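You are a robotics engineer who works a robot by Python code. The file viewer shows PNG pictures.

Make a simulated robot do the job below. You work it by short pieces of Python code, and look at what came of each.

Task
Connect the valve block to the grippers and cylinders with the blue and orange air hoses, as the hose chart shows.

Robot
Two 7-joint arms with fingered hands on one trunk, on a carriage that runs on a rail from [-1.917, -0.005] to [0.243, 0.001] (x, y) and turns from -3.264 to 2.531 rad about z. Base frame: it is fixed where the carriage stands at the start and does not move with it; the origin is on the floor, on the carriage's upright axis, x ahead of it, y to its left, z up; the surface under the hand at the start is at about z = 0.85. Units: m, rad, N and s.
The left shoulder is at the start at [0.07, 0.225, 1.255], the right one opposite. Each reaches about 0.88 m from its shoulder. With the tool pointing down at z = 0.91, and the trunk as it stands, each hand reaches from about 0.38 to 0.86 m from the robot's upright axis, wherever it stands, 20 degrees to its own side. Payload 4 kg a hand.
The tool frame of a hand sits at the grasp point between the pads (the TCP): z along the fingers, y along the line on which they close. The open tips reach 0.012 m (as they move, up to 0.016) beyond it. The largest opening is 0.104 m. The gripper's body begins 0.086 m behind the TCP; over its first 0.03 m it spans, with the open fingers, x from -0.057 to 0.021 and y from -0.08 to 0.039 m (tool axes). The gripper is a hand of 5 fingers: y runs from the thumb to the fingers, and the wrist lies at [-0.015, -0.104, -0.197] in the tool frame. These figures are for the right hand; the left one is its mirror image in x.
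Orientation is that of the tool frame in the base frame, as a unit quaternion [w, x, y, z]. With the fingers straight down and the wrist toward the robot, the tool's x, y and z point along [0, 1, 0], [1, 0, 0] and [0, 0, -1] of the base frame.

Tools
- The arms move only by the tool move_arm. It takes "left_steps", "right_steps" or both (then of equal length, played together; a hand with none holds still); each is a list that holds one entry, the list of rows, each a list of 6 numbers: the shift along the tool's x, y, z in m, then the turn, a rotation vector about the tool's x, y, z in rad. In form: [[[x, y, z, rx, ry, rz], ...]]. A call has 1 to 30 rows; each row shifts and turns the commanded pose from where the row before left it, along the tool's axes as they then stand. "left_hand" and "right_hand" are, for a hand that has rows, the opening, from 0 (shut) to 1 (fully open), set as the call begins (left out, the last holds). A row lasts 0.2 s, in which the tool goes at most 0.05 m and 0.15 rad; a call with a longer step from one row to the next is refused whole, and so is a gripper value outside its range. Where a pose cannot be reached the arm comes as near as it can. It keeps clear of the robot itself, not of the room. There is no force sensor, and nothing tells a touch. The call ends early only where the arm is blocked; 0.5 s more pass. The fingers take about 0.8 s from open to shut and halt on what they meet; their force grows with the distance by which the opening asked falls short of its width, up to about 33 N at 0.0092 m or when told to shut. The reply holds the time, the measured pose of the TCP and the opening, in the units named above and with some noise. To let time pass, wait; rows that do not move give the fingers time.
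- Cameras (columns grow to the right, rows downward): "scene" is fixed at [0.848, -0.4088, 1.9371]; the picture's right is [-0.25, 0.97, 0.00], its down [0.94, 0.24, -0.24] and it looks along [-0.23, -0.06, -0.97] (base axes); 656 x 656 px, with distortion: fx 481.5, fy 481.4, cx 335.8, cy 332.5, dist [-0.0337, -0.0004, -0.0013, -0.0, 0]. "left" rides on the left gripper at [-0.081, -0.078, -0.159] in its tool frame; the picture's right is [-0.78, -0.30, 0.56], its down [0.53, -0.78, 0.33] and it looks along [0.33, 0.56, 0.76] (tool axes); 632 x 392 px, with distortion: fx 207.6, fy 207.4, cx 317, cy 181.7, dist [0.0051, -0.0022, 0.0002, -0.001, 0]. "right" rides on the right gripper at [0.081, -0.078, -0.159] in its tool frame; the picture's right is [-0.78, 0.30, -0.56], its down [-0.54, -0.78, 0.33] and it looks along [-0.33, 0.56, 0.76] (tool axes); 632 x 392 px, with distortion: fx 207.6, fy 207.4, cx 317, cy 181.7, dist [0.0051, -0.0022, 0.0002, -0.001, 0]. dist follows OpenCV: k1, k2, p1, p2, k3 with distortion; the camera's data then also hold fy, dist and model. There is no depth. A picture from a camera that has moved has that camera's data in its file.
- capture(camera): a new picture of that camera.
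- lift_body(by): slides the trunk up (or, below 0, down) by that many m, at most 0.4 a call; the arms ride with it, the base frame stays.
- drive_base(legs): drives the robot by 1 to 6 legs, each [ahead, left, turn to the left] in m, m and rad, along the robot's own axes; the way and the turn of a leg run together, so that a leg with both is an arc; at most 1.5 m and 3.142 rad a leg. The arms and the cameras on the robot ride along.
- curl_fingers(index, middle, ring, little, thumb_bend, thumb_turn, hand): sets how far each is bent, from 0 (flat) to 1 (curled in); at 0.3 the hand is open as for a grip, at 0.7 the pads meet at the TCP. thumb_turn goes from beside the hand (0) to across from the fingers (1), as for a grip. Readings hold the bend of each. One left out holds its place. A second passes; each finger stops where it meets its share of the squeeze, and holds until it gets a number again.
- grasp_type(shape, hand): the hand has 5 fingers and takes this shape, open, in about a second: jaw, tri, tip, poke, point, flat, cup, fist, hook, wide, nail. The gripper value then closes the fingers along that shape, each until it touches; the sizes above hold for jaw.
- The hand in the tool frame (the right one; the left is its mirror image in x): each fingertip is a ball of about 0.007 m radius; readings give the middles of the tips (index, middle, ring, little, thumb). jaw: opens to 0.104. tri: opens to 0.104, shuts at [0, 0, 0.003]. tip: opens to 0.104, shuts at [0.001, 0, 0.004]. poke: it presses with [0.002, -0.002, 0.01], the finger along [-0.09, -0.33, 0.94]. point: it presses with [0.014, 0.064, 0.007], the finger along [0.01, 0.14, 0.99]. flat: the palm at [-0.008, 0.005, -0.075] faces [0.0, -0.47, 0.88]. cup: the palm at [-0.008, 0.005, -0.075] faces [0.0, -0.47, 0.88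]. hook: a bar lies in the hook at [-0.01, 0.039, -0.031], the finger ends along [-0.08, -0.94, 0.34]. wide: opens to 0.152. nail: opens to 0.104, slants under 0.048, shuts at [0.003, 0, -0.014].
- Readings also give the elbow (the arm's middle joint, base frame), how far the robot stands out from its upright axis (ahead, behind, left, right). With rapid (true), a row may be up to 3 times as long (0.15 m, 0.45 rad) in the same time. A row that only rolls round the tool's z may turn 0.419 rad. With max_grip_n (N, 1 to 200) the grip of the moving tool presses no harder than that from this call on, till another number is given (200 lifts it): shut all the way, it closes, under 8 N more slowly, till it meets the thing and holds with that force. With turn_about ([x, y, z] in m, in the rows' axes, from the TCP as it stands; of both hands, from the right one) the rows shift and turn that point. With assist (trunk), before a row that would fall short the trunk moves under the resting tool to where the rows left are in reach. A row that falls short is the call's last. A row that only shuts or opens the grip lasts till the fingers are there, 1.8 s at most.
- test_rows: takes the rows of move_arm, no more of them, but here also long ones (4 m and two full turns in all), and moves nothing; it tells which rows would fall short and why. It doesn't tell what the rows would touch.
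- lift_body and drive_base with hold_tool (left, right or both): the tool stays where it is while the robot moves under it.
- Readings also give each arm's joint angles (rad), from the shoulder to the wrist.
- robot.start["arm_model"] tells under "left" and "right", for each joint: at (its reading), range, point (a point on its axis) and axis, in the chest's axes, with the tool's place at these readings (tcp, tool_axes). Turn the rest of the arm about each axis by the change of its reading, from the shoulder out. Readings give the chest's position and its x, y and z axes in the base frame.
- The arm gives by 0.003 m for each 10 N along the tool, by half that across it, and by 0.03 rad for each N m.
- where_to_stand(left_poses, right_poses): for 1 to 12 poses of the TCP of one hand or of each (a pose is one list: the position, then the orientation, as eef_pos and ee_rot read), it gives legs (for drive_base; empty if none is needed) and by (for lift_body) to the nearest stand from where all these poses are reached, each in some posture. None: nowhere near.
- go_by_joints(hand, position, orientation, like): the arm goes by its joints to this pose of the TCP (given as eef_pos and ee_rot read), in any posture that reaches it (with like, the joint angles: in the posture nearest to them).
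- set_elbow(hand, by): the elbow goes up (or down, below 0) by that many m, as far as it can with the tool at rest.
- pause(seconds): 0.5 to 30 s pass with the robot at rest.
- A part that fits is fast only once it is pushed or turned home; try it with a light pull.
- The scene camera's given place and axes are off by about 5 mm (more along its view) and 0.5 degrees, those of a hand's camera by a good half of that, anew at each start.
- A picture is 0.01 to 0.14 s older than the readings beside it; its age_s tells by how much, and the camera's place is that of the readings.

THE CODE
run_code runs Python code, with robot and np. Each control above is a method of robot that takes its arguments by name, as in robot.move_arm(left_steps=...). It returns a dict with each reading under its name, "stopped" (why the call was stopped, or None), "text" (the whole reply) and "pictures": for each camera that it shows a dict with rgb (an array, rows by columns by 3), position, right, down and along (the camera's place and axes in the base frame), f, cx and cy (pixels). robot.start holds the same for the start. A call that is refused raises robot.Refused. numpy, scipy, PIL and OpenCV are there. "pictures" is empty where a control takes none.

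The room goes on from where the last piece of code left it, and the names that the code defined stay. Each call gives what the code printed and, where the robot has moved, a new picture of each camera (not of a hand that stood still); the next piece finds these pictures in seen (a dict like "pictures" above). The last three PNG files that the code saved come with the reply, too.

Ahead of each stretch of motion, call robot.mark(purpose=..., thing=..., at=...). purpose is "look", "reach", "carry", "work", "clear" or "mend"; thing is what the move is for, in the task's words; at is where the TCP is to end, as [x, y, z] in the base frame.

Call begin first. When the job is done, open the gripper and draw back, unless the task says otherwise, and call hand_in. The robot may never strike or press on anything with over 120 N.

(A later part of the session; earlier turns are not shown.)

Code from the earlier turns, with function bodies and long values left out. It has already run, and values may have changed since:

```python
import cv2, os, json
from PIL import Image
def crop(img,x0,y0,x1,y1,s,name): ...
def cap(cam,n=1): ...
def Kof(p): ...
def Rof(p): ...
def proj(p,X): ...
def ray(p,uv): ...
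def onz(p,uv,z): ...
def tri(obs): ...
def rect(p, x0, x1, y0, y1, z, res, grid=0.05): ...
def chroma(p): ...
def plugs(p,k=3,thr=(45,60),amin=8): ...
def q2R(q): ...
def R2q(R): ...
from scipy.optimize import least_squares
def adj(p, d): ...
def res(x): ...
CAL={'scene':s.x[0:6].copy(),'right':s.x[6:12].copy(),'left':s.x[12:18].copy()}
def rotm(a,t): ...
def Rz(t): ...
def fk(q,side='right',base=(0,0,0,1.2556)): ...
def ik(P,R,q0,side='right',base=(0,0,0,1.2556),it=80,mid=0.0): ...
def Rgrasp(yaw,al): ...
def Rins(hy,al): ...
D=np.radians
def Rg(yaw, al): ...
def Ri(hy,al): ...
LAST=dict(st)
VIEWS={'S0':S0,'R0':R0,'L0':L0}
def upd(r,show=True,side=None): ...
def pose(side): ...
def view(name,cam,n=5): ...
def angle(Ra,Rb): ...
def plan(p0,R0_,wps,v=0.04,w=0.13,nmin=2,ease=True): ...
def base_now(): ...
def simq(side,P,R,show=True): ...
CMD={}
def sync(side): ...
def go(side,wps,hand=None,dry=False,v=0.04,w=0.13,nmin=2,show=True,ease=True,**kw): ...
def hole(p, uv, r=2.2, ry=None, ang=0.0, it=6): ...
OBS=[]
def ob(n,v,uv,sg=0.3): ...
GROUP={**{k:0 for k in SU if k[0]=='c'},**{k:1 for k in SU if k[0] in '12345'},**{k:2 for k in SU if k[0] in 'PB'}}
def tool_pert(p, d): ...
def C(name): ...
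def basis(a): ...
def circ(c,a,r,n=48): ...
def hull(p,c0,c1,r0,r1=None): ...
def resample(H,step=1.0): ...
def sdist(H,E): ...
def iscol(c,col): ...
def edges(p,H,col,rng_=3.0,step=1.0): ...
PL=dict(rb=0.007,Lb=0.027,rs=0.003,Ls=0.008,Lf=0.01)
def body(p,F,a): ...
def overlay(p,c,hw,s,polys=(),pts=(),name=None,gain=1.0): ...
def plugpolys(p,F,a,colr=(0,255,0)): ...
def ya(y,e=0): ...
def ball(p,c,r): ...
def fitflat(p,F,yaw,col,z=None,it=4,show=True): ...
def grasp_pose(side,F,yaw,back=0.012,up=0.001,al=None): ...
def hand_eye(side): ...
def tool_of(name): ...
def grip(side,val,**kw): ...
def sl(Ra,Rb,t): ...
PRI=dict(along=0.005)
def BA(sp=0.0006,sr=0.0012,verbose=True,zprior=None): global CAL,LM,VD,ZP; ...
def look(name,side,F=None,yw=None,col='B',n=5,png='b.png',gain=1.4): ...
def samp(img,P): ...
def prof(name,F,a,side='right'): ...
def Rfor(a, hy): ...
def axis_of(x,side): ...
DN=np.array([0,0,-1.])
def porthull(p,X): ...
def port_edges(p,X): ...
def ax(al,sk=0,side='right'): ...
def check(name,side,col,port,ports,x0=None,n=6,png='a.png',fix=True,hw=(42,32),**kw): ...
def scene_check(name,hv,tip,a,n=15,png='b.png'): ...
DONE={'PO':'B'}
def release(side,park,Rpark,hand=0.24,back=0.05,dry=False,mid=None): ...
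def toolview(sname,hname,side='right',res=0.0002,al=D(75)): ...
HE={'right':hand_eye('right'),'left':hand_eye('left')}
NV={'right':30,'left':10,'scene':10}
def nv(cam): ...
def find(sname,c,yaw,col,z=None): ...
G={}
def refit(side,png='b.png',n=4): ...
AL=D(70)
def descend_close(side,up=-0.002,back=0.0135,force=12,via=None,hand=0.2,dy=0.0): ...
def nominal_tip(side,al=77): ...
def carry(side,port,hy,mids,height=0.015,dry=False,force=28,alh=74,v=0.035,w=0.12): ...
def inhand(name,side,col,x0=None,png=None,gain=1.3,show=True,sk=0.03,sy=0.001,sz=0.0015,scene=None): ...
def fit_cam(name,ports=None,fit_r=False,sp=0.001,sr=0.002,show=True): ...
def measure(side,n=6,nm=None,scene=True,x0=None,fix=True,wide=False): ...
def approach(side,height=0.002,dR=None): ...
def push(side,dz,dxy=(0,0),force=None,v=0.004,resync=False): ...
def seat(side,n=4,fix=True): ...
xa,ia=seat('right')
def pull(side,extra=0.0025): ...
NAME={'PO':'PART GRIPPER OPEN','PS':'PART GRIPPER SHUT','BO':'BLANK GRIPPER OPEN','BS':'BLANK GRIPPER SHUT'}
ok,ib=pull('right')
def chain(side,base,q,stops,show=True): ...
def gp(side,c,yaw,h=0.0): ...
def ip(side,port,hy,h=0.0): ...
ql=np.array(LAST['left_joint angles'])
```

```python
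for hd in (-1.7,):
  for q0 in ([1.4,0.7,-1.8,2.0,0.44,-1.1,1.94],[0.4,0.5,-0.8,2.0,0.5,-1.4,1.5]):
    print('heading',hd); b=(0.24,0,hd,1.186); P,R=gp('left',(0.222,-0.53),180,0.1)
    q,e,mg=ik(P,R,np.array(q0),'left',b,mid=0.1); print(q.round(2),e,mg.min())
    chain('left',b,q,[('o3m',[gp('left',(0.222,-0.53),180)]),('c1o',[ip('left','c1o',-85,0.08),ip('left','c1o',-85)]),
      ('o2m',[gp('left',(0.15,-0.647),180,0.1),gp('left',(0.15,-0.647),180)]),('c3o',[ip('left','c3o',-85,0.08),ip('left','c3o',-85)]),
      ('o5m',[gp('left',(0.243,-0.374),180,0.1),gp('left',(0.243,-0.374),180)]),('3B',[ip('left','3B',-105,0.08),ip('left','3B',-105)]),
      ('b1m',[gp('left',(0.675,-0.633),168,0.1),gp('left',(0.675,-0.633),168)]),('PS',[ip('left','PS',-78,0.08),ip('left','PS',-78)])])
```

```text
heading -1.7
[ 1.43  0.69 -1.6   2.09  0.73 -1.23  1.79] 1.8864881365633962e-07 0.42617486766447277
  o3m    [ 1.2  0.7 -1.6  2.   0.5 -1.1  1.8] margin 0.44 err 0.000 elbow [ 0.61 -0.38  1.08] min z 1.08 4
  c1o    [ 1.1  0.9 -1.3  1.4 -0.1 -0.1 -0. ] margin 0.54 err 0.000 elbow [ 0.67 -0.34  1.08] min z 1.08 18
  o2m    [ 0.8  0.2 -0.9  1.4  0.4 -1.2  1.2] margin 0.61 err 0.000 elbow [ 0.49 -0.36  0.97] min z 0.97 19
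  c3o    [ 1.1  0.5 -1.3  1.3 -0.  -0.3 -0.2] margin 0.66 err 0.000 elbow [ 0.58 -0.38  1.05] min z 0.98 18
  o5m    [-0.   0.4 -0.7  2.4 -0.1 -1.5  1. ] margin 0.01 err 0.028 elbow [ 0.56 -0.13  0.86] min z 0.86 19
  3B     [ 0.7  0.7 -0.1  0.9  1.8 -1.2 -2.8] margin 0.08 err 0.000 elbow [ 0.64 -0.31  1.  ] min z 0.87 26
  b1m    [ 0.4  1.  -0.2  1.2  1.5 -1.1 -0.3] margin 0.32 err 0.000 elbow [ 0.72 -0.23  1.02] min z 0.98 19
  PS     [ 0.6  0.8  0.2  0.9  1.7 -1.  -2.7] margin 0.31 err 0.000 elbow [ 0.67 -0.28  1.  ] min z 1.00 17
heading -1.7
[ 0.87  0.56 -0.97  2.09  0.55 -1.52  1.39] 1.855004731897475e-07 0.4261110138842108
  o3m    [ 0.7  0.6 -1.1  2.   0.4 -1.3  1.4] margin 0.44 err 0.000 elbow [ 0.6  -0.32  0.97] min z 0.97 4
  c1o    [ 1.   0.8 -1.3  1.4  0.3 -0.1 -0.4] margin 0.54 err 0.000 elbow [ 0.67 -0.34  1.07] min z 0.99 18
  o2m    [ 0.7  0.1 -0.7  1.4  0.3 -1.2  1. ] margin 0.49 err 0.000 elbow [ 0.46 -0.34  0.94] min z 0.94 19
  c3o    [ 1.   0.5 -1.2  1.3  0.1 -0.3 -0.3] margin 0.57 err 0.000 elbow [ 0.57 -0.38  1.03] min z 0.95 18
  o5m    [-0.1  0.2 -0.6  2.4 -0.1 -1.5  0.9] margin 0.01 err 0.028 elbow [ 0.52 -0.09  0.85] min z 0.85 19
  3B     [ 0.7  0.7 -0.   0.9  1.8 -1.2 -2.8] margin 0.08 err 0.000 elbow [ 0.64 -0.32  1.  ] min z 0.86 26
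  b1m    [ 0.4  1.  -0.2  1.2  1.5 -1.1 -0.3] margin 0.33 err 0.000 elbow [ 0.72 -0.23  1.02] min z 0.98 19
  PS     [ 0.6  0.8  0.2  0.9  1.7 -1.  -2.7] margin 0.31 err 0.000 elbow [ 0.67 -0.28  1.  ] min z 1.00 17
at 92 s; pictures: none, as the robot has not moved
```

```python
HL=-1.65; HR=0.12
def about_axis(P,R,dth):
    c=np.array([0.2403,0.0006,0]); return c+Rz(dth)@(P-c),Rz(dth)@R
P,R=gp('left',(0.222,-0.53),180,0.19); hd=base_now()[2]
P1,R1=about_axis(P,R,hd-HL)
q,e,mg=ik(P1,R1,np.array([1.43,0.69,-1.6,2.09,0.73,-1.23,1.79]),'left',base_now(),mid=0.1); print(P1,q.round(2),e,mg.min())
robot.mark(purpose='reach',thing='orange hose 4B, cylinder end',at=[0.222,-0.53,0.845])
r=upd(robot.grasp_type(shape='nail',hand='left'),show=False)
r=upd(robot.go_by_joints(hand='left',position=P1.tolist(),orientation=R2q(R1),like=q.tolist()),side='left')
r=upd(robot.drive_base(legs=[[0,0,HL-hd]])); print(LAST['robot x, y, heading'],LAST['t'])
sync('left'); sync('right')
view('S21','scene',10); view('L11','left',5)
Image.fromarray(rect(C('S21'),0.10,1.02,-0.92,-0.35,0.856,0.0006,0.05)).save('b.png')
```

```text
[0.76341159 0.09746555 1.03519962] [ 1.59  0.63 -1.5   2.06  0.98 -1.31  1.7 ] 1.1789490820230521e-05 0.45207532978895637
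left pos [0.7627, 0.0974, 1.0349] rot [0.135, 0.613, 0.771, -0.11] gap 0.104 elbow [0.5367, 0.4535, 1.1792] q [1.54, 0.62, -1.43, 2.05, 0.96, -1.35, 1.67]
left pos [0.2432, -0.5327, 1.0364] rot [0.002, 0.984, 0.022, -0.174] gap 0.104 elbow [0.6352, -0.3736, 1.1756] q [1.54, 0.62, -1.44, 2.05, 0.96, -1.35, 1.67]
right pos [-0.2846, -0.3734, 1.052] rot [0.112, 0.753, -0.634, 0.136] gap 0.0209 elbow [-0.3085, 0.0279, 1.2624] q [0.89, 1.94, -0.86, 2.31, 1.06, -1.37, 2.05]
[0.2417, -0.0016, -1.611] 102.0
at 102 s; pictures: scene, right, left, b.png
```

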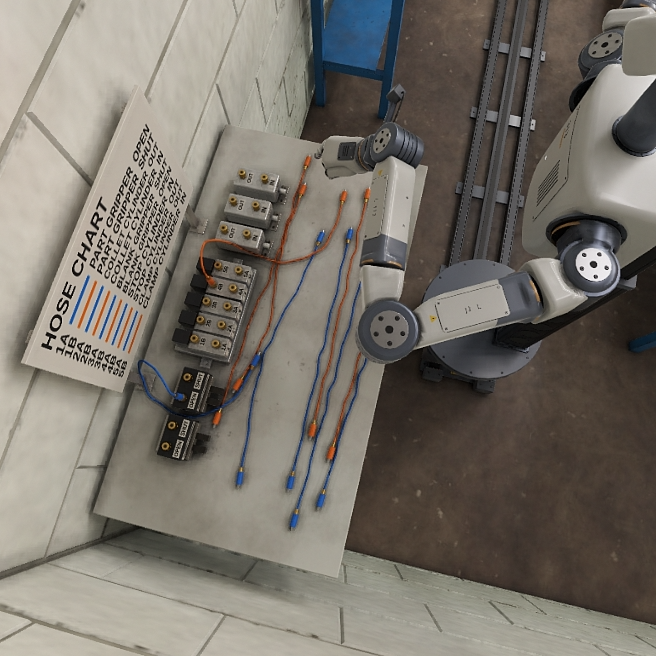

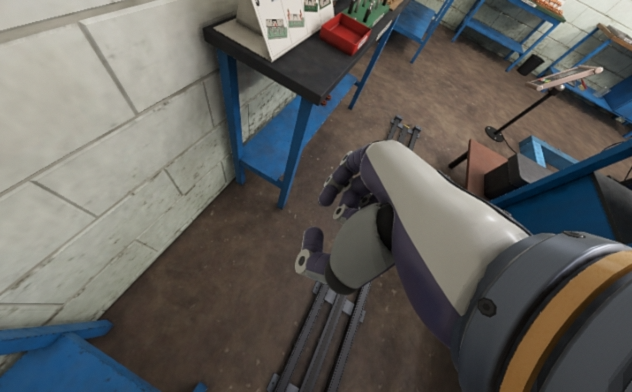

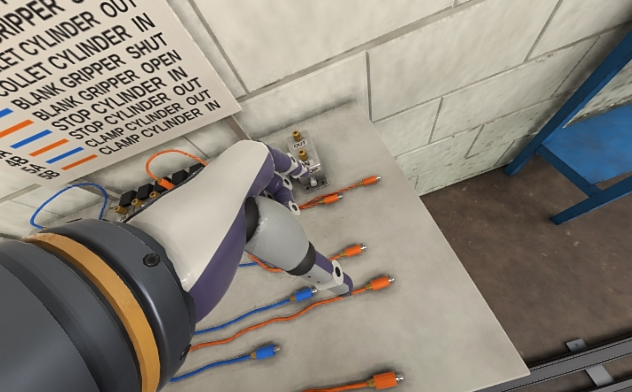

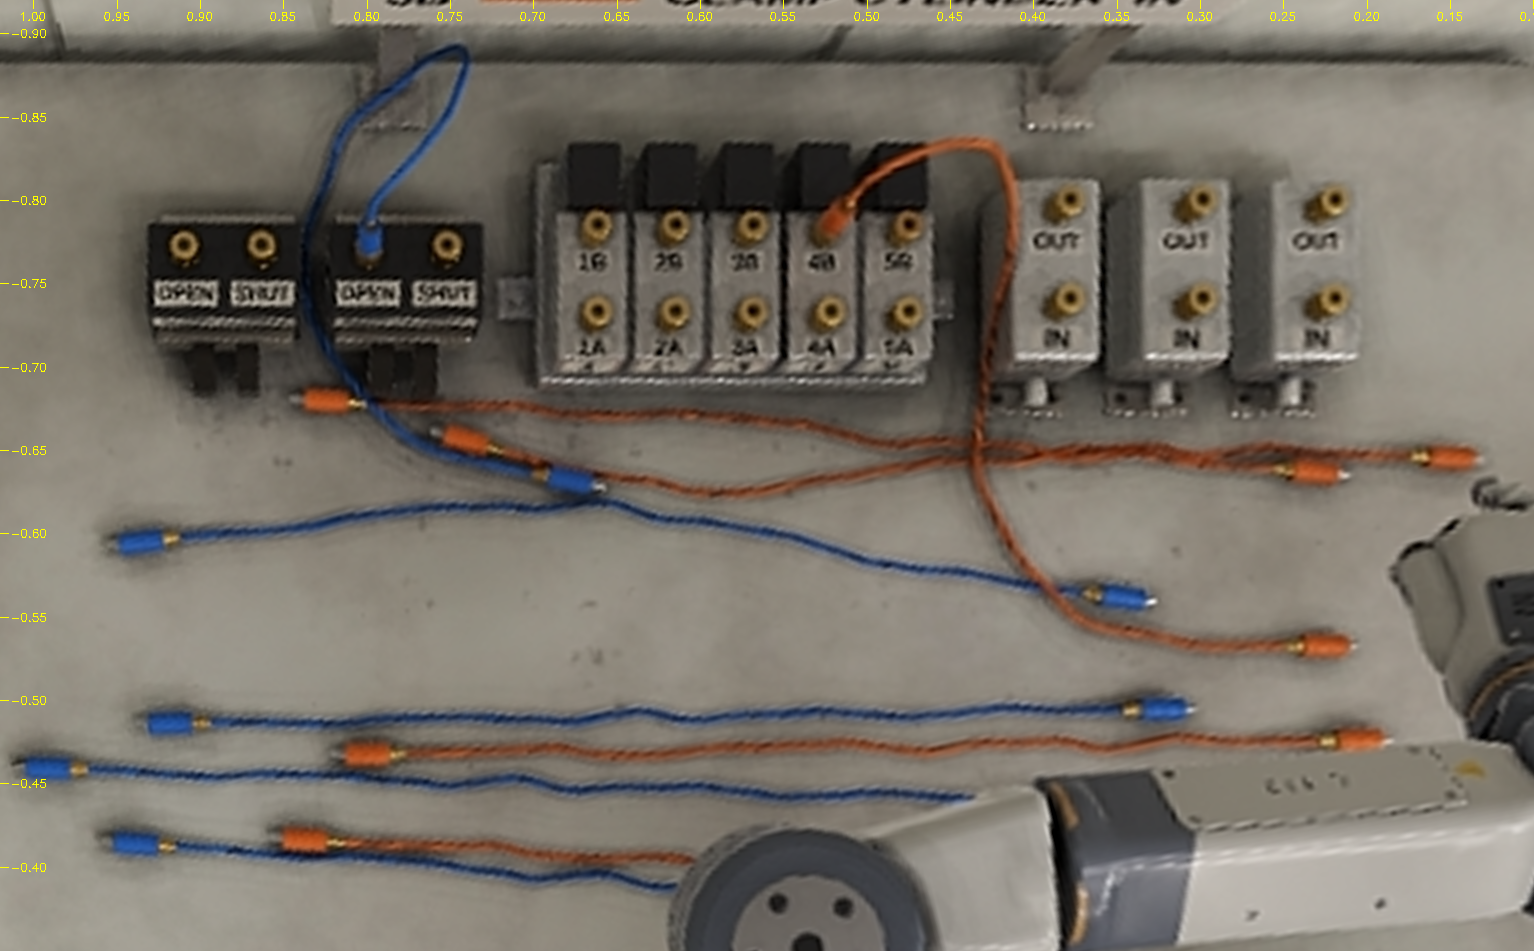

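```python
p=view('L11','left',12); HE['left']=hand_eye('left')
crop(p['rgb'],275,120,345,200,12,'c.png')
def add_plug(n,sname,c,yaw,col,hviews):
    F,y=find(sname,c,D(yaw),col); cq=F-PL['Lb']/2*ya(y)
    if n not in LM: ob(n,sname,proj(C(sname),cq),0.2); LM[n]=cq
    for v in hviews:
        Fq,yq,E=fitflat(C(v),F,y,col,it=6); cq2=Fq-PL['Lb']/2*ya(yq); print('   ',v,cq2.round(4),len(E))
        if len(E)>20: ob(n,v,proj(C(v),cq2),0.25)
for n,c,yaw,col in (('o2mm',(0.15,-0.646),180,'O'),('o1mm',(0.228,-0.637),178,'O'),('o3mm',(0.223,-0.533),180,'O'),('o4mm',(0.205,-0.476),180,'O'),('b3mm',(0.322,-0.494),180,'B')):
    add_plug(n,'S21',c,yaw,col,['L11'])
add_plug('o5mm','S20',(0.243,-0.375),178,'O',['L11'])
for k in ('c3o','c3i'):
    u0=proj(C('L11'),LM[k]); u=hole(p,u0,2.4,1.8,-0.2); print(k,u0.round(2),u.round(2)); ob(k,'L11',u,0.25)
BA()
```

```text
scene: centre [ 0.1487 -0.6452  0.8582] yaw 179.6 28
    L11 [ 0.1503 -0.6476  0.8582] 41
scene: centre [ 0.2347 -0.6376  0.8582] yaw 175.8 25
    L11 [ 0.2308 -0.6398  0.8582] 40
scene: centre [ 0.2216 -0.5326  0.8582] yaw 180.2 25
    L11 [ 0.2245 -0.5352  0.8582] 48
scene: centre [ 0.2022 -0.4761  0.8582] yaw 180.0 28
    L11 [ 0.2038 -0.4785  0.8582] 55
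scene: centre [ 0.3197 -0.4947  0.8582] yaw 180.3 28
    L11 [ 0.3204 -0.497   0.8582] 52
scene: centre [ 0.242  -0.3748  0.8582] yaw 178.3 25
    L11 [ 0.2421 -0.3779  0.8582] 71
c3o [294.74 133.88] [294.78 132.25]
c3i [300.58 153.31] [300.76 151.57]
cost 41.82529808947069 n 216
cal [[ -7.3  -0.5 -11.1   9.1  -8.4   3.4]
 [  3.3   1.2  -4.3   0.5   0.3   6.3]
 [  1.6  -8.2   1.6   2.8   1.8  -2.1]]
sd [[2.9 3.2 1.2 3.5 3.4 1.3]
 [1.4 1.5 1.4 0.8 0.6 1.1]
 [2.3 2.8 1.5 1.5 1.3 1.3]]
z [0.8581 0.9166 0.9203 0.9181] [0.0014 0.0014 0.0016 0.0011]
L0 [-0.5  0.1 -0.7 -0.1 -0.3  0. ] rms 0.13
L1 [ 0.3  0.   0.   0.   0.1 -0.1] rms 0.12
L11 [ 0.4  0.3  0.6  0.1  0.1 -0.1] rms 0.26
R0 [-0.1 -0.2  0.  -0.2 -0.   0.2] rms 0.11
R1 [ 0.1  0.4  0.  -0.2 -0.2 -0.6] rms 0.1
R2 [ 0.2 -0.1 -0.  -0.4  0.   0.2] rms 0.07
R3 [0.2 0.1 0.3 0.1 0.7 0. ] rms 0.05
R8 [-0.3 -0.4 -0.4  1.2 -1.   0.1] rms 0.08
R9 [ 0.1 -0.  -0.1  0.   0.3  0.2] rms 0.06
at 102 s; pictures: c.png
```

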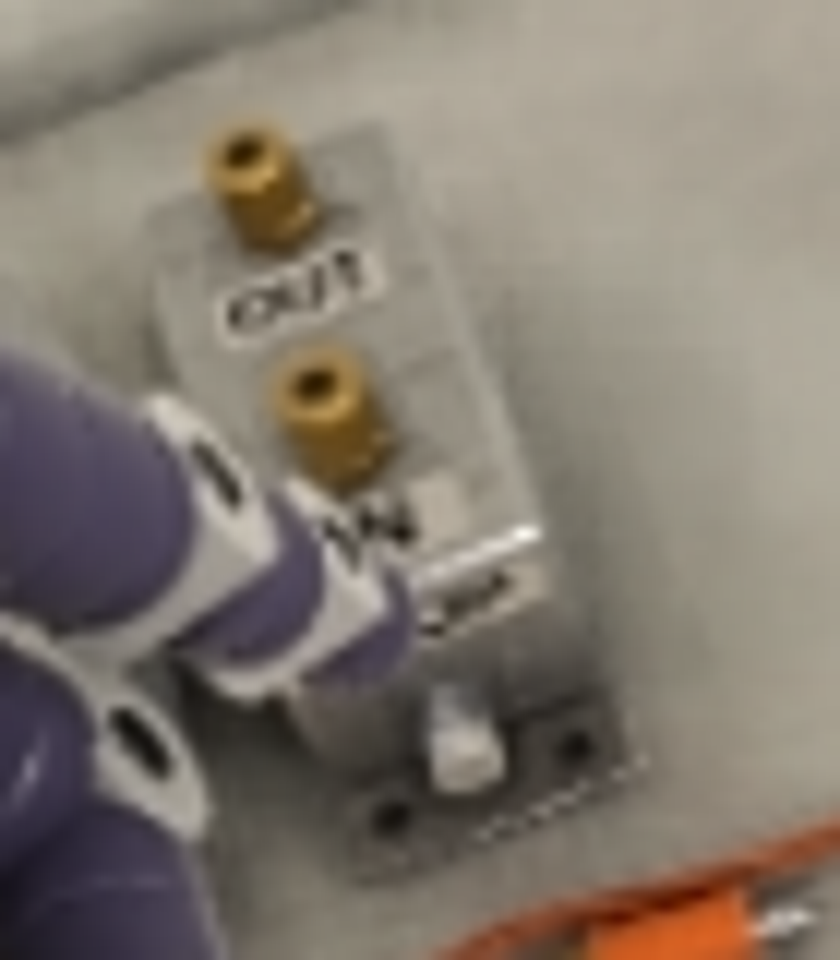

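```python
OBS[:]=[o for o in OBS if o[0]!='o1mm']
def pregrasp(side,sname,c,yaw,col,thing,hand=0.22,h=0.022,mids=(),dry=False,fit=True):
    if fit: F,yw=find(sname,c,D(yaw),col)
    else: yw=D(yaw); F=np.r_[c,ZP]+PL['Lb']/2*ya(yw)
    G.update(F=F,yaw=yw,col=col)
    Pg,Rgp=grasp_pose(side,F,yw,back=0.0135)
    wp=list(mids)+[(Pg+[0,0,h+0.04],Rgp),(Pg+[0,0,h],Rgp)]
    if dry: return go(side,wp,dry=True)
    robot.mark(purpose='reach',thing=thing,at=Pg.round(3).tolist())
    go(side,wp,hand=hand); return refit(side)
pregrasp('left','S21',(0.222,-0.533),180,'O','orange hose 4B, cylinder end')
p=view(G['view'],'left',10)
crop(p['rgb'],130,40,330,200,7,'c.png')
```

```text
scene: centre [ 0.2217 -0.5328  0.8581] yaw 180.2 25
left t 103.7 pos [ 0.2188 -0.531   0.8664] err mm [-1.2  2.8 -0.7] rot err [-0.0043 -0.0053 -0.0043] gap 0.0248 elbow [0.6103, -0.3684, 1.0875] q [1.25, 0.55, -1.62, 1.93, 0.56, -1.14, 1.75]
tool [ 0.2186 -0.5308  0.8664] vs cmd mm [-1.4  3.  -0.7] rot [-0.0018 -0.0036 -0.0039] tips [[0.2199, -0.549, 0.8805], [0.2216, -0.5108, 0.8812]]
F [ 0.2125 -0.5323  0.8581] yaw 180.0 centre in tool [9.1 1.5 5.6]
at 104 s; pictures: scene, left, b.png, c.png
```

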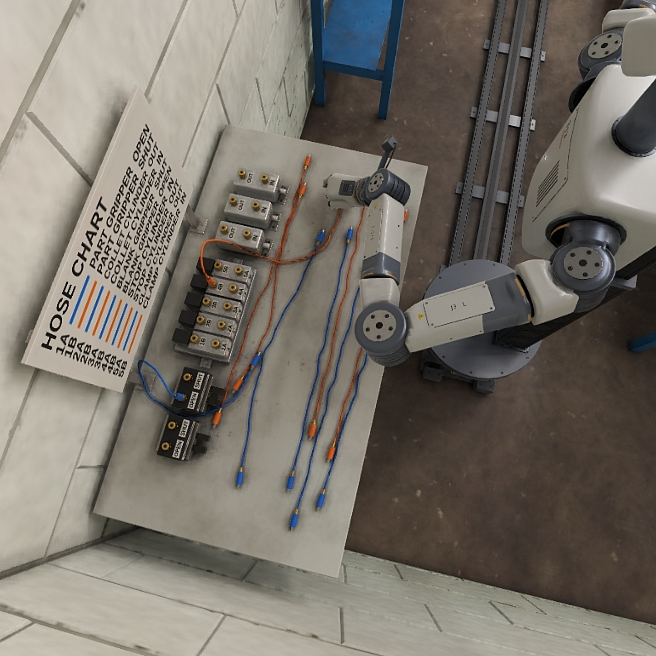

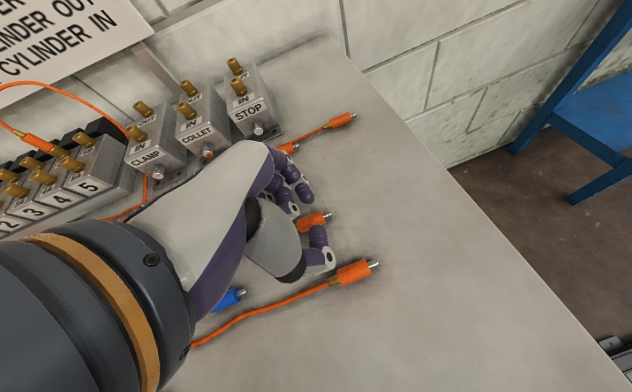

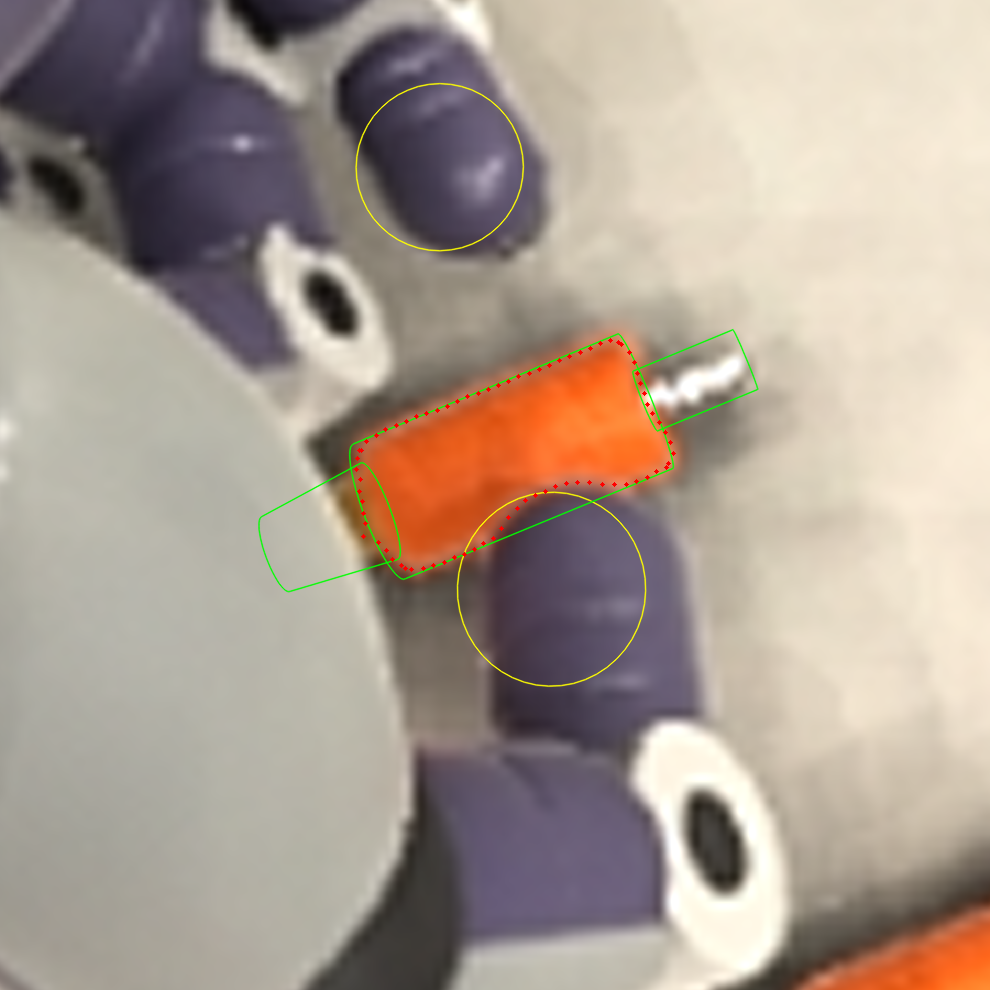

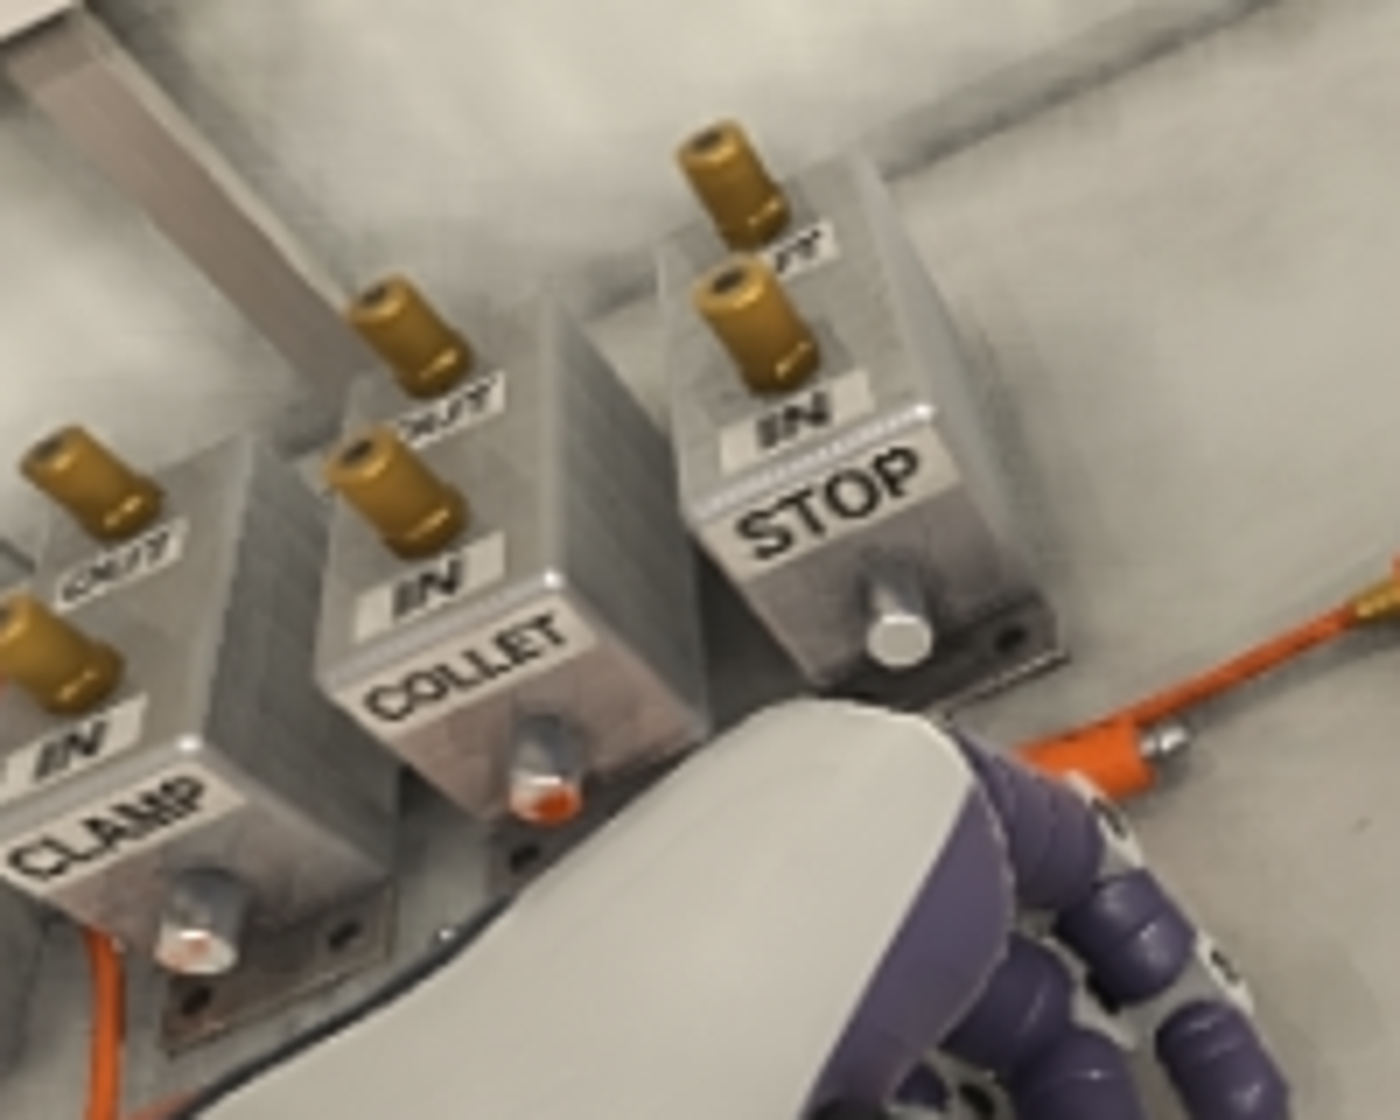

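```python
NAME.update({'c1o':'CLAMP CYLINDER OUT','c1i':'CLAMP CYLINDER IN','c2o':'COLLET CYLINDER OUT','c2i':'COLLET CYLINDER IN','c3o':'STOP CYLINDER OUT','c3i':'STOP CYLINDER IN'})
tR,MR=hand_eye('right'); Mx=np.diag([-1.,1,1]); HE={'right':(tR,MR),'left':(Mx@tR,Mx@MR@Mx)}
print(HE['left'][0],hand_eye('left')[0]); print((HE['left'][1]-hand_eye('left')[1]).round(4))
vn=G['view']; p=VIEWS[vn]
for k,u in {'c3o':(708,147),'c3i':(728,281),'c2o':(378,294),'c2i':(358,451),'c1o':(50,450)}.items():
    u=hole(p,(130+u[0]/7-.5,40+u[1]/7-.5),3.2,1.7,-0.45); print(k,proj(C(vn),LM[k]).round(2),u.round(2)); ob(k,vn,u,0.25)
for n,c,yaw,col in (('o2mm',(0.15,-0.646),180,'O'),('o3mm',(0.223,-0.533),180,'O'),('o4mm',(0.205,-0.476),180,'O')): add_plug(n,'S21',c,yaw,col,[vn])
TOBS=[(vn,p['tips'][4],np.array([317.8,233.6]),0.8),(vn,p['tips'][0],np.array([306.5,195.6]),0.8)]
def BA(sp=0.0006,sr=0.0012,verbose=True,zprior=None):
    global LM,CAL,VD,ZP
    names=sorted({o[0] for o in OBS}); vs=sorted({o[1] for o in OBS if VIEWS[o[1]]['cam']!='scene'}); cn=['scene','right','left']
    X0=[LM[n] for n in names]
    byv={v:[o for o in OBS if o[1]==v] for v in {o[1] for o in OBS}}
    pre={v:([names.index(o[0]) for o in os_],np.array([o[2] for o in os_]),np.array([o[3] for o in os_])[:,None]) for v,os_ in byv.items()}
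    nv_=len(vs); i0=22+6*nv_
    def cam(x,v):
        p=VIEWS[v]; i=cn.index(p['cam']); p=adj(p,x[6*i:6*i+6])
        return tool_pert(p,x[22+6*vs.index(v):28+6*vs.index(v)]) if v in vs else p
    def tcam(side):
        t,M=HE[side]; q=dict(VIEWS['R0']); q['position']=t; q['right'],q['down'],q['along']=M; return q
    TC={s:tcam(s) for s in('left','right')}
    def res(x):
        X=x[i0:].reshape(-1,3); r=[]
        for v,(ix,U,sg) in pre.items(): r.append(((proj(cam(x,v),X[ix])-U)/sg).ravel())
        for v,Xt,uv,sg in TOBS:
            s_=VIEWS[v]['cam']; i=cn.index(s_); r.append((proj(adj(TC[s_],x[6*i:6*i+6]),Xt)-uv)/sg)
        h=[0.0025,0.0025,PRI['along']]
        r+=[x[0:3]/0.007,x[3:6]/[0.005,0.005,0.01],x[6:9]/0.005,x[9:12]/h,x[12:15]/0.005,x[15:18]/h]
        d=x[22:i0].reshape(-1,6); r+=[(d[:,:3]/sr).ravel(),(d[:,3:]/sp).ravel()]
        r.append([(X[i,2]-x[19+GROUP[n]])/0.0001 if n in GROUP else ((X[i,2]-x[18])/0.0005 if n[0] in 'ob' and n!='b5m' else 0) for i,n in enumerate(names)])
        if zprior: r.append([(x[18]-zprior[0])/zprior[1]])
        return np.concatenate(r)
    s=least_squares(res,np.r_[CAL['scene'],CAL['right'],CAL['left'],ZP,LM['c1o'][2],LM['1A'][2],LM['PO'][2],np.ravel([VD.get(v,np.zeros(6)) for v in vs]),np.ravel(X0)],x_scale=1e-3,loss='soft_l1',f_scale=2,max_nfev=15)
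    x=s.x; CAL={c:x[6*i:6*i+6].copy() for i,c in enumerate(cn)}; LM=dict(zip(names,x[i0:].reshape(-1,3))); VD.update({v:x[22+6*i:28+6*i] for i,v in enumerate(vs)}); ZP=x[18]
    if verbose:
        sd=np.sqrt(np.diag(np.linalg.inv(s.jac.T@s.jac)))
        print('cost',s.cost,'n',len(OBS)*2); print('cal',(x[:18].reshape(3,6)*1e3).round(1)); print('sd',(sd[:18].reshape(3,6)*1e3).round(1)); print('z',x[18:22].round(4),sd[18:22].round(4))
        print({v:((VD[v]*1e3).round(1).tolist(),float(np.sqrt(np.mean([(proj(cam(x,v),LM[o[0]])-o[2])**2 for o in byv[v]])).round(2))) for v in vs})
LM0=dict(LM); BA(zprior=(0.858,0.0007))
print({k:((LM[k]-LM0[k])*1e3).round(1).tolist() for k in ('c3o','4B','PO')})
p=C(vn); t_,R_=tool_of(vn); tips=p['tips']@R_.T+t_
G['F'],G['yaw'],E=fitflat(p,np.r_[G['F'][:2],ZP],G['yaw'],'O'); print(G['F'])
overlay(p,(309,225),45,11,plugpolys(p,G['F'],ya(G['yaw']))+[(ball(p,t,0.007),(255,255,0)) for t in tips[[0,4]]],name='b.png');
```

```text
[-0.08018211 -0.07830399 -0.15943514] [-0.08050696 -0.07764588 -0.15862419]
[[-0.0008  0.0004 -0.0009]
 [-0.0011 -0.0007  0.    ]
 [-0.0002 -0.0008  0.0007]]
c3o [230.46  59.71] [230.53  59.69]
c3i [233.63  79.86] [233.42  79.77]
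c2o [182.71  81.77] [182.97  81.88]
c2i [180.12 104.33] [180.72 104.03]
c1o [136.1  103.39] [136.35 103.7 ]
scene: centre [ 0.1539 -0.6456  0.8581] yaw 179.0 28
    L11 [ 0.151  -0.644   0.8581] 63
scene: centre [ 0.2217 -0.5328  0.8581] yaw 180.2 25
    L11 [ 0.2252 -0.5323  0.8581] 80
scene: centre [ 0.2022 -0.4762  0.8581] yaw 180.0 28
    L11 [ 0.2043 -0.4768  0.8581] 98
cost 4596.914611691323 n 228
cal [[  3.7  15.5  -6.7  24.8 -25.1   2.2]
 [  7.6   3.8   5.1   3.1  -0.6   5.1]
 [ 39.3 -18.3  -7.2  -8.5 -11.8 -18.2]]
sd [[4.  5.2 2.  5.7 4.7 1.7]
 [1.8 1.7 2.1 0.8 0.7 1. ]
 [5.1 3.7 2.4 2.4 2.  2.4]]
z [0.8567 0.9291 0.9243 0.9186] [0.0009 0.0018 0.0016 0.001 ]
{'L0': ([-2.8, -3.4, -1.6, 0.4, -0.7, 0.6], 0.41), 'L1': ([6.0, -0.4, 3.4, 0.6, 3.0, -0.4], 0.19), 'L11': ([6.7, 2.4, -4.4, 1.0, -2.0, 2.0], 29.81), 'R0': ([-3.5, 1.1, 3.7, 2.4, -1.5, 0.2], 0.36), 'R1': ([0.6, 1.8, -1.4, -1.9, 0.1, -0.9], 0.14), 'R2': ([-0.1, -0.8, -1.4, -0.6, 0.1, 0.5], 0.1), 'R3': ([-0.5, -0.6, -0.8, -0.3, 0.6, 0.2], 0.1), 'R8': ([-0.2, -0.4, -0.2, 1.2, -0.6, 0.2], 0.09), 'R9': ([0.5, 0.1, -0.1, -0.2, 0.1, -0.6], 0.06)}
{'c3o': [3.5, -0.2, 12.4], '4B': [-2.3, -3.1, 4.1], 'PO': [-2.0, -3.7, 0.5]}
[ 0.21251142 -0.53233512  0.85668454]
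at 104 s; pictures: b.png
```

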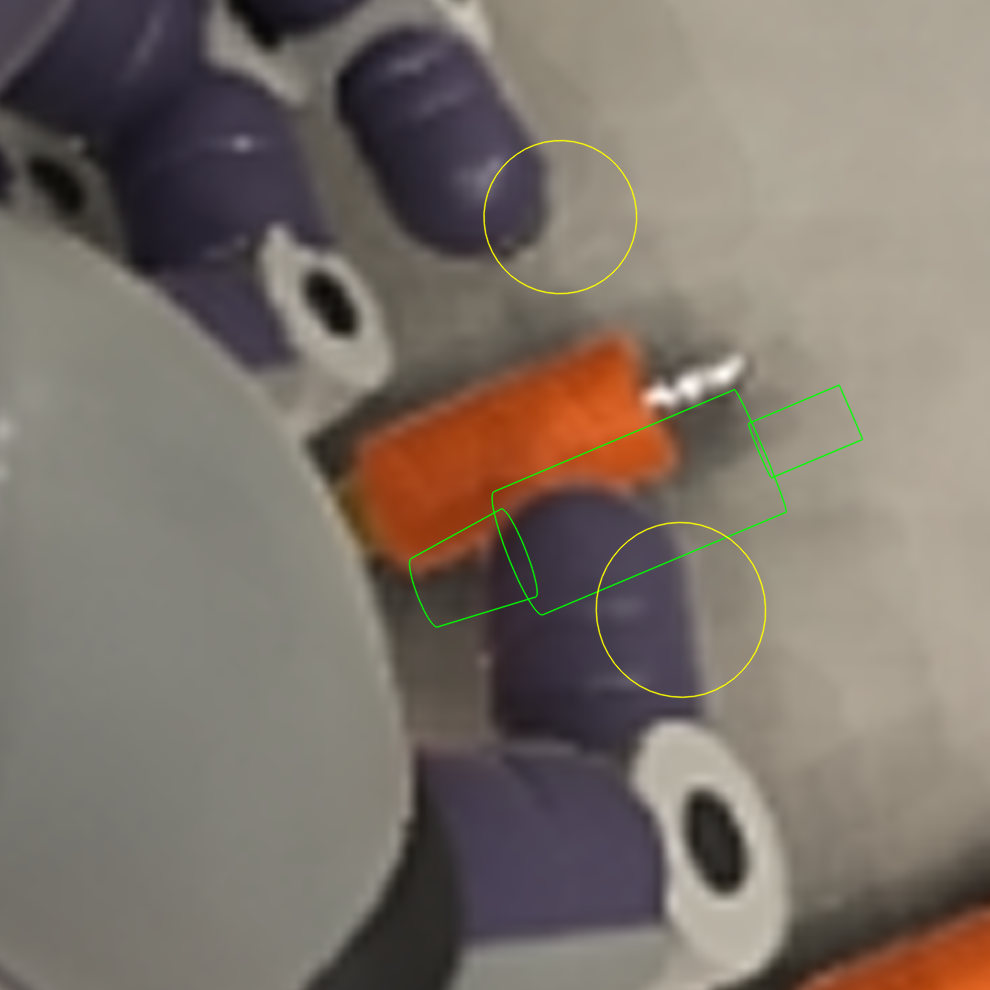

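```python
NV.update(right=100,left=100,scene=100)
fs=sorted(os.listdir('pics'),key=lambda f:os.path.getmtime('pics/'+f)); print(len(fs),fs[-8:])
lf=[f for f in fs if 'left' in f]; print(lf[-3:],len(lf))
im=Image.open('pics/'+lf[-1]); print(im.info)
idx=[i for i,o in enumerate(OBS) if o[1]=='L11']; print([(i,OBS[i][0],OBS[i][2].round(1).tolist()) for i in idx])
```

```text
1094 ['298_scene.json', '494_scene.json', '031_right.json', '012_scene.json', '084_left.png', '017_right.png', '344_right.json', '501_left.png']
['529_left.json', '084_left.png', '501_left.png'] 168
{}
[(95, 'o2mm', [368.7, 180.3]), (97, 'o3mm', [352.9, 250.3]), (99, 'o4mm', [379.5, 282.9]), (101, 'b3mm', [303.9, 294.2]), (103, 'o5mm', [384.6, 379.8]), (104, 'c3o', [294.8, 132.3]), (105, 'c3i', [300.8, 151.6]), (106, 'c3o', [230.5, 59.7]), (107, 'c3i', [233.4, 79.8]), (108, 'c2o', [183.0, 81.9]), (109, 'c2i', [180.7, 104.0]), (110, 'c1o', [136.3, 103.7]), (111, 'o2mm', [339.9, 120.1]), (112, 'o3mm', [310.6, 221.4]), (113, 'o4mm', [353.2, 271.8])]
at 104 s; pictures: none, as the robot has not moved
```

```python
old=None
for f in sorted(f for f in os.listdir('pics') if f.endswith('left.json')):
    j=json.load(open('pics/'+f))
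    pos=j.get('position') or j.get('camera',{}).get('position')
    if pos and abs(pos[2]-1.21)<0.03 and pos[1]<-0.4: old=(f,j)
print(old)
f,j=old; q=dict(VIEWS['L11']); 
for k in('position','right','down','along'): q[k]=np.array(j[k])
q['rgb']=np.array(Image.open('pics/'+f.replace('json','png')).convert('RGB')); q['rgbf']=q['rgb'].astype(np.float32); q['tcp']=np.array([0.2432,-0.5327,1.0364]); q['Rt']=q2R([0.002,0.984,0.022,-0.174])
VIEWS['L10']=q
for i in range(95,106):
    if OBS[i][1]=='L11': OBS[i]=(OBS[i][0],'L10',OBS[i][2],OBS[i][3])
# scene observations of the far plugs: blob centres instead of the edge fit
for i,o in enumerate(OBS):
    if o[0].endswith('mm') and o[1][0]=='S':
        bl=min(plugs(VIEWS[o[1]],4),key=lambda b:np.linalg.norm(b[1]-o[2])); print(o[0],o[2].round(2),bl[1].round(2)); OBS[i]=(o[0],o[1],bl[1],0.35)
LM=dict(LM0); ZP=0.858; VD={k:v for k,v in VD.items() if k not in('L11','L0','L1','R0','R1','R2','R3','R8','R9')}
CAL={'scene':np.array([-7.3,-0.5,-11.1,9.1,-8.4,3.4])*1e-3,'right':np.array([3.3,1.2,-4.3,0.5,0.3,6.3])*1e-3,'left':np.array([1.6,-8.2,1.6,2.8,1.8,-2.1])*1e-3}
BA(zprior=(0.858,0.0007))
print({k:((LM[k]-LM0[k])*1e3).round(1).tolist() for k in ('c3o','4B','PO')})
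p=C(vn); t_,R_=tool_of(vn); tips=p['tips']@R_.T+t_
G['F'],G['yaw'],E=fitflat(p,np.r_[0.2115,-0.5323,ZP],np.pi,'O'); print(G['F'])
overlay(p,(309,225),45,11,plugpolys(p,G['F'],ya(G['yaw']))+[(ball(p,t,0.007),(255,255,0)) for t in tips[[0,4]]],name='b.png');
```

```text
('513_left.json', {'position': [0.2174, -0.4539, 1.2123], 'right': [-0.9326, 0.2534, -0.2572], 'down': [0.3523, 0.7944, -0.4948], 'along': [0.0789, -0.5521, -0.83], 'f': 207.6, 'cx': 317.0, 'cy': 181.7, 'fy': 207.4, 'dist': [0.0051, -0.0022, 0.0002, -0.001, 0], 'model': 'radial', 'age_s': 0.033})
o2mm [307.3  160.07] [307.17 160.8 ]
o3mm [343.69 194.11] [343.34 195.73]
o4mm [367.5  192.11] [367.04 193.52]
b3mm [349.6  232.32] [349.53 233.29]
o5mm [404.03 214.77] [403.93 215.58]
cost 27.278615299819222 n 228
cal [[ -8.6  -0.5 -10.2   8.7  -7.4   3.3]
 [  3.6   1.3  -2.9   0.8   0.2   6.3]
 [  0.9  -8.8  -0.9   1.1   1.6  -2.6]]
sd [[2.8 3.1 1.2 3.4 3.4 1.2]
 [1.4 1.4 1.3 0.7 0.6 0.7]
 [1.9 1.6 1.2 0.6 0.7 0.9]]
z [0.8582 0.9177 0.9207 0.9184] [0.0006 0.0009 0.0013 0.0008]
{'L0': ([-0.5, 0.3, -0.6, -0.1, -0.3, -0.0], 0.14), 'L1': ([0.1, -0.0, 0.1, 0.1, 0.1, -0.0], 0.11), 'L10': ([0.2, -0.2, -0.5, 0.2, 0.0, -0.3], 0.11), 'L11': ([-0.1, 0.1, 0.9, -0.3, 0.4, 0.1], 0.11), 'R0': ([-0.4, -0.1, 0.3, -0.2, -0.2, 0.3], 0.12), 'R1': ([0.2, 0.6, -0.0, -0.3, -0.1, -0.7], 0.1), 'R2': ([0.2, -0.2, -0.1, -0.4, 0.0, 0.2], 0.07), 'R3': ([0.2, 0.0, 0.2, 0.1, 0.7, 0.1], 0.04), 'R8': ([-0.3, -0.4, -0.4, 1.2, -1.0, 0.1], 0.08), 'R9': ([0.1, -0.1, 0.0, 0.1, 0.2, 0.1], 0.05)}
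{'c3o': [0.4, -0.6, 1.1], '4B': [0.1, -0.5, 0.4], 'PO': [0.1, -0.2, 0.4]}
[ 0.21368011 -0.53300861  0.85815453]
at 104 s; pictures: b.png
```

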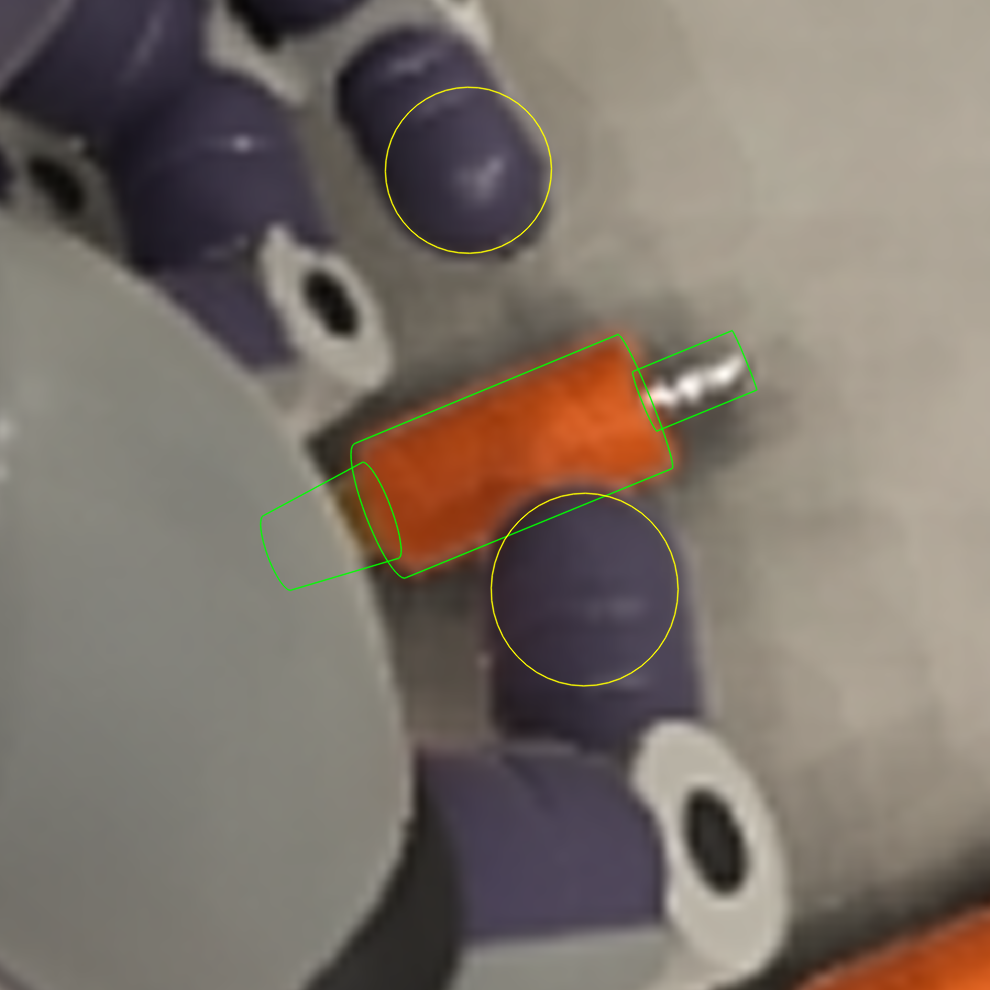

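```python
nm=descend_close('left')
```

```text
left t 104.8 pos [ 0.2253 -0.5369  0.8445] err mm [ 0.6 -2.8  2.4] rot err [0.     0.0049 0.0053] gap 0.0208 elbow [0.6147, -0.3649, 1.0814] q [1.22, 0.56, -1.65, 1.9, 0.53, -1.07, 1.76]
t 105.8 gap 0.0103 tips [[-0.0031, 0.0098, -0.0143], [-0.0027, -0.0141, -0.016]] pos [0.2262, -0.5375, 0.8443]
tool [ 0.2266 -0.5346  0.843 ] vs cmd mm [ 1.8 -0.6  0.8] rot [0.0014 0.0039 0.007 ] tips [[0.2286, -0.5444, 0.8574], [0.2295, -0.5205, 0.8589]]
F [ 0.2145 -0.5316  0.8582] yaw 179.2 centre in tool [ -4.6  -2.9 -14.5]
at 106 s; pictures: scene, left, b.png
```

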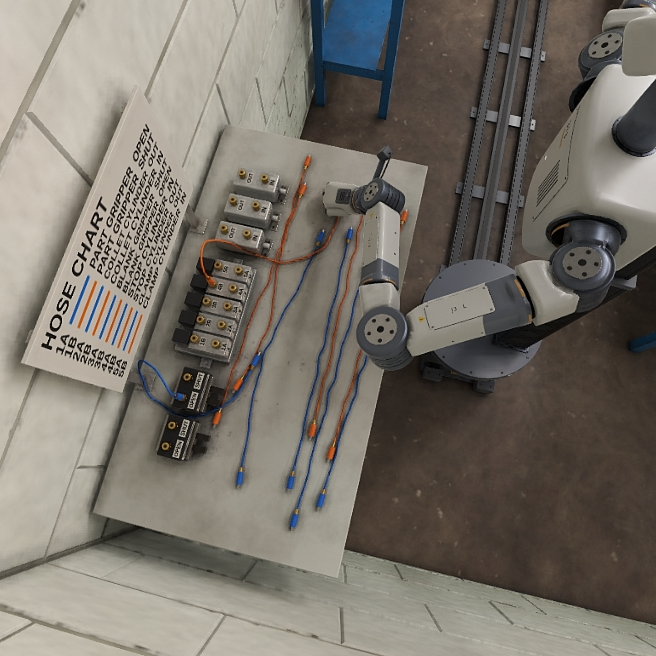

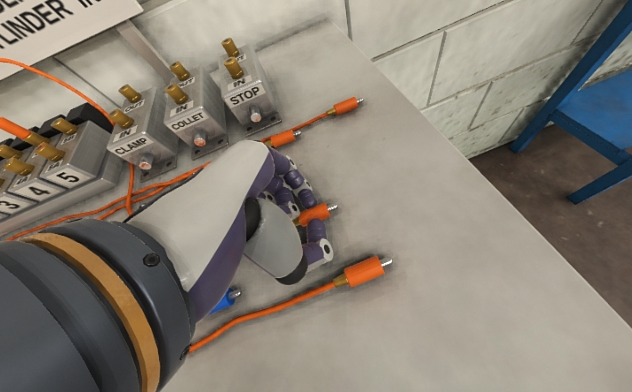

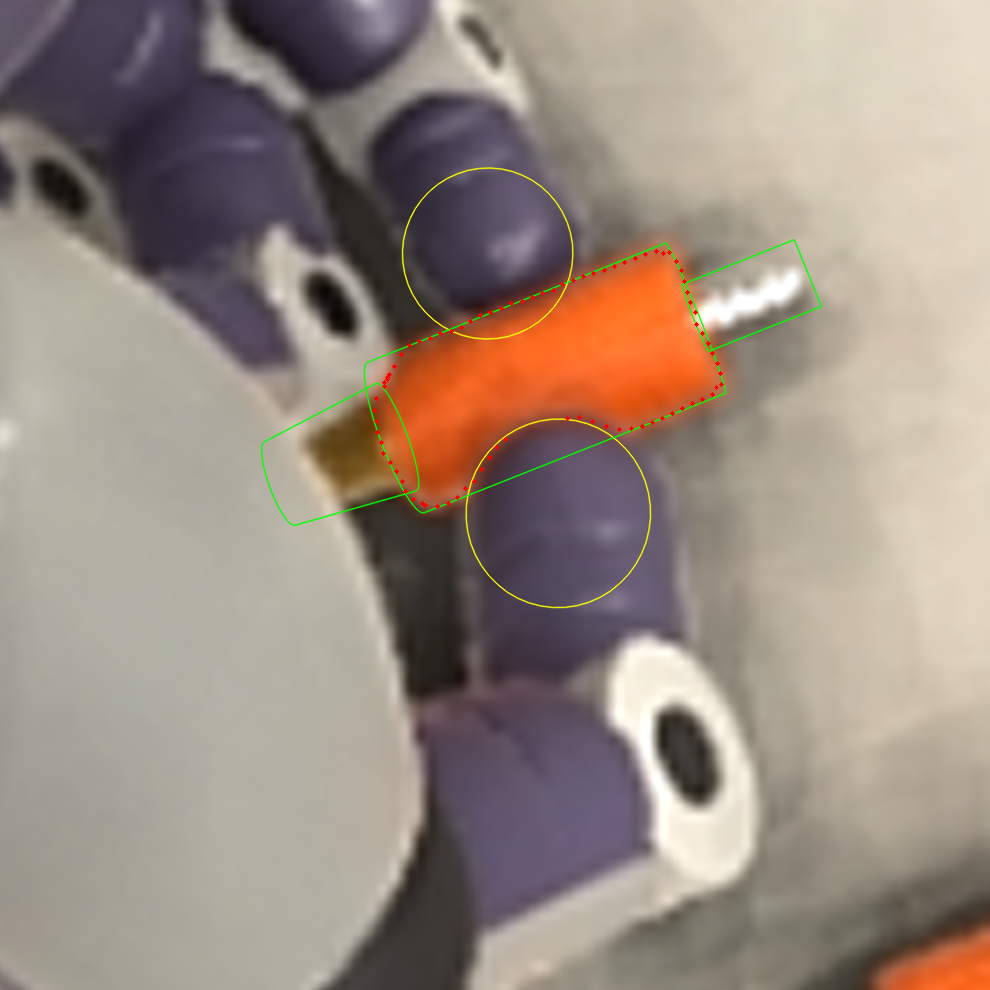

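```python
robot.mark(purpose='carry',thing='orange hose 4B - STOP CYLINDER OUT, cylinder end',at=(LM['c3o']+[0,-0.015,0.04]).round(3).tolist())
mids=[(0.215,-0.59,1.03,0.3),(0.21,-0.74,1.12,0.62),(0.23,-0.805,1.05,0.85)]
carry('left','c3o',-85,mids,dry=True)
r=carry('left','c3o',-85,mids)
e=measure('left',wide=True)
```

```text
20 rows
sim q [ 1.23  0.42 -1.48  1.25 -0.01 -0.3  -0.04] margin 0.52 err 0.0000 min elbow z 1.076
every row is in reach
left fingertips at the last pose, as now bent (base frame): [[0.245, -0.783, 0.954], [0.257, -0.753, 0.975], [0.259, -0.75, 0.993], [0.26, -0.746, 1.006], [0.269, -0.78, 0.955]]
left t 110.2 pos [ 0.2558 -0.7964  0.9535] err mm [ 2.8 -2.3 -0.6] rot err [0.0024 0.0105 0.0041] gap 0.0058 elbow [0.5709, -0.3919, 1.1042] q [1.32, 0.41, -1.66, 1.23, -0.23, -0.3, 0.32]
L102 cam fix [ 0.4  0.8 -0.1 -1.3  0.4  2. ] bias 0.12 {'c3o': (41, 0.17), 'c3i': (56, 0.27), 'c2i': (37, 0.15)}
L102 centre [ -4.9  -2.3 -12.3] alpha 69.4 skew -3.9 bias -0.21 tip [-25.6  -3.8  -4.5] tips [[-5.1, 8.9, -12.8], [-3.2, -12.6, -14.7]] axis [ 0.064 -0.073 -0.995] cost 14
tool vs cmd [ 1.2 -2.3 -0.8] | tip - port [ 2.8 -5.3 12.2] lateral 4.5 depth 3.9 gap 0.0058
at 110 s; pictures: scene, left, a.png
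```

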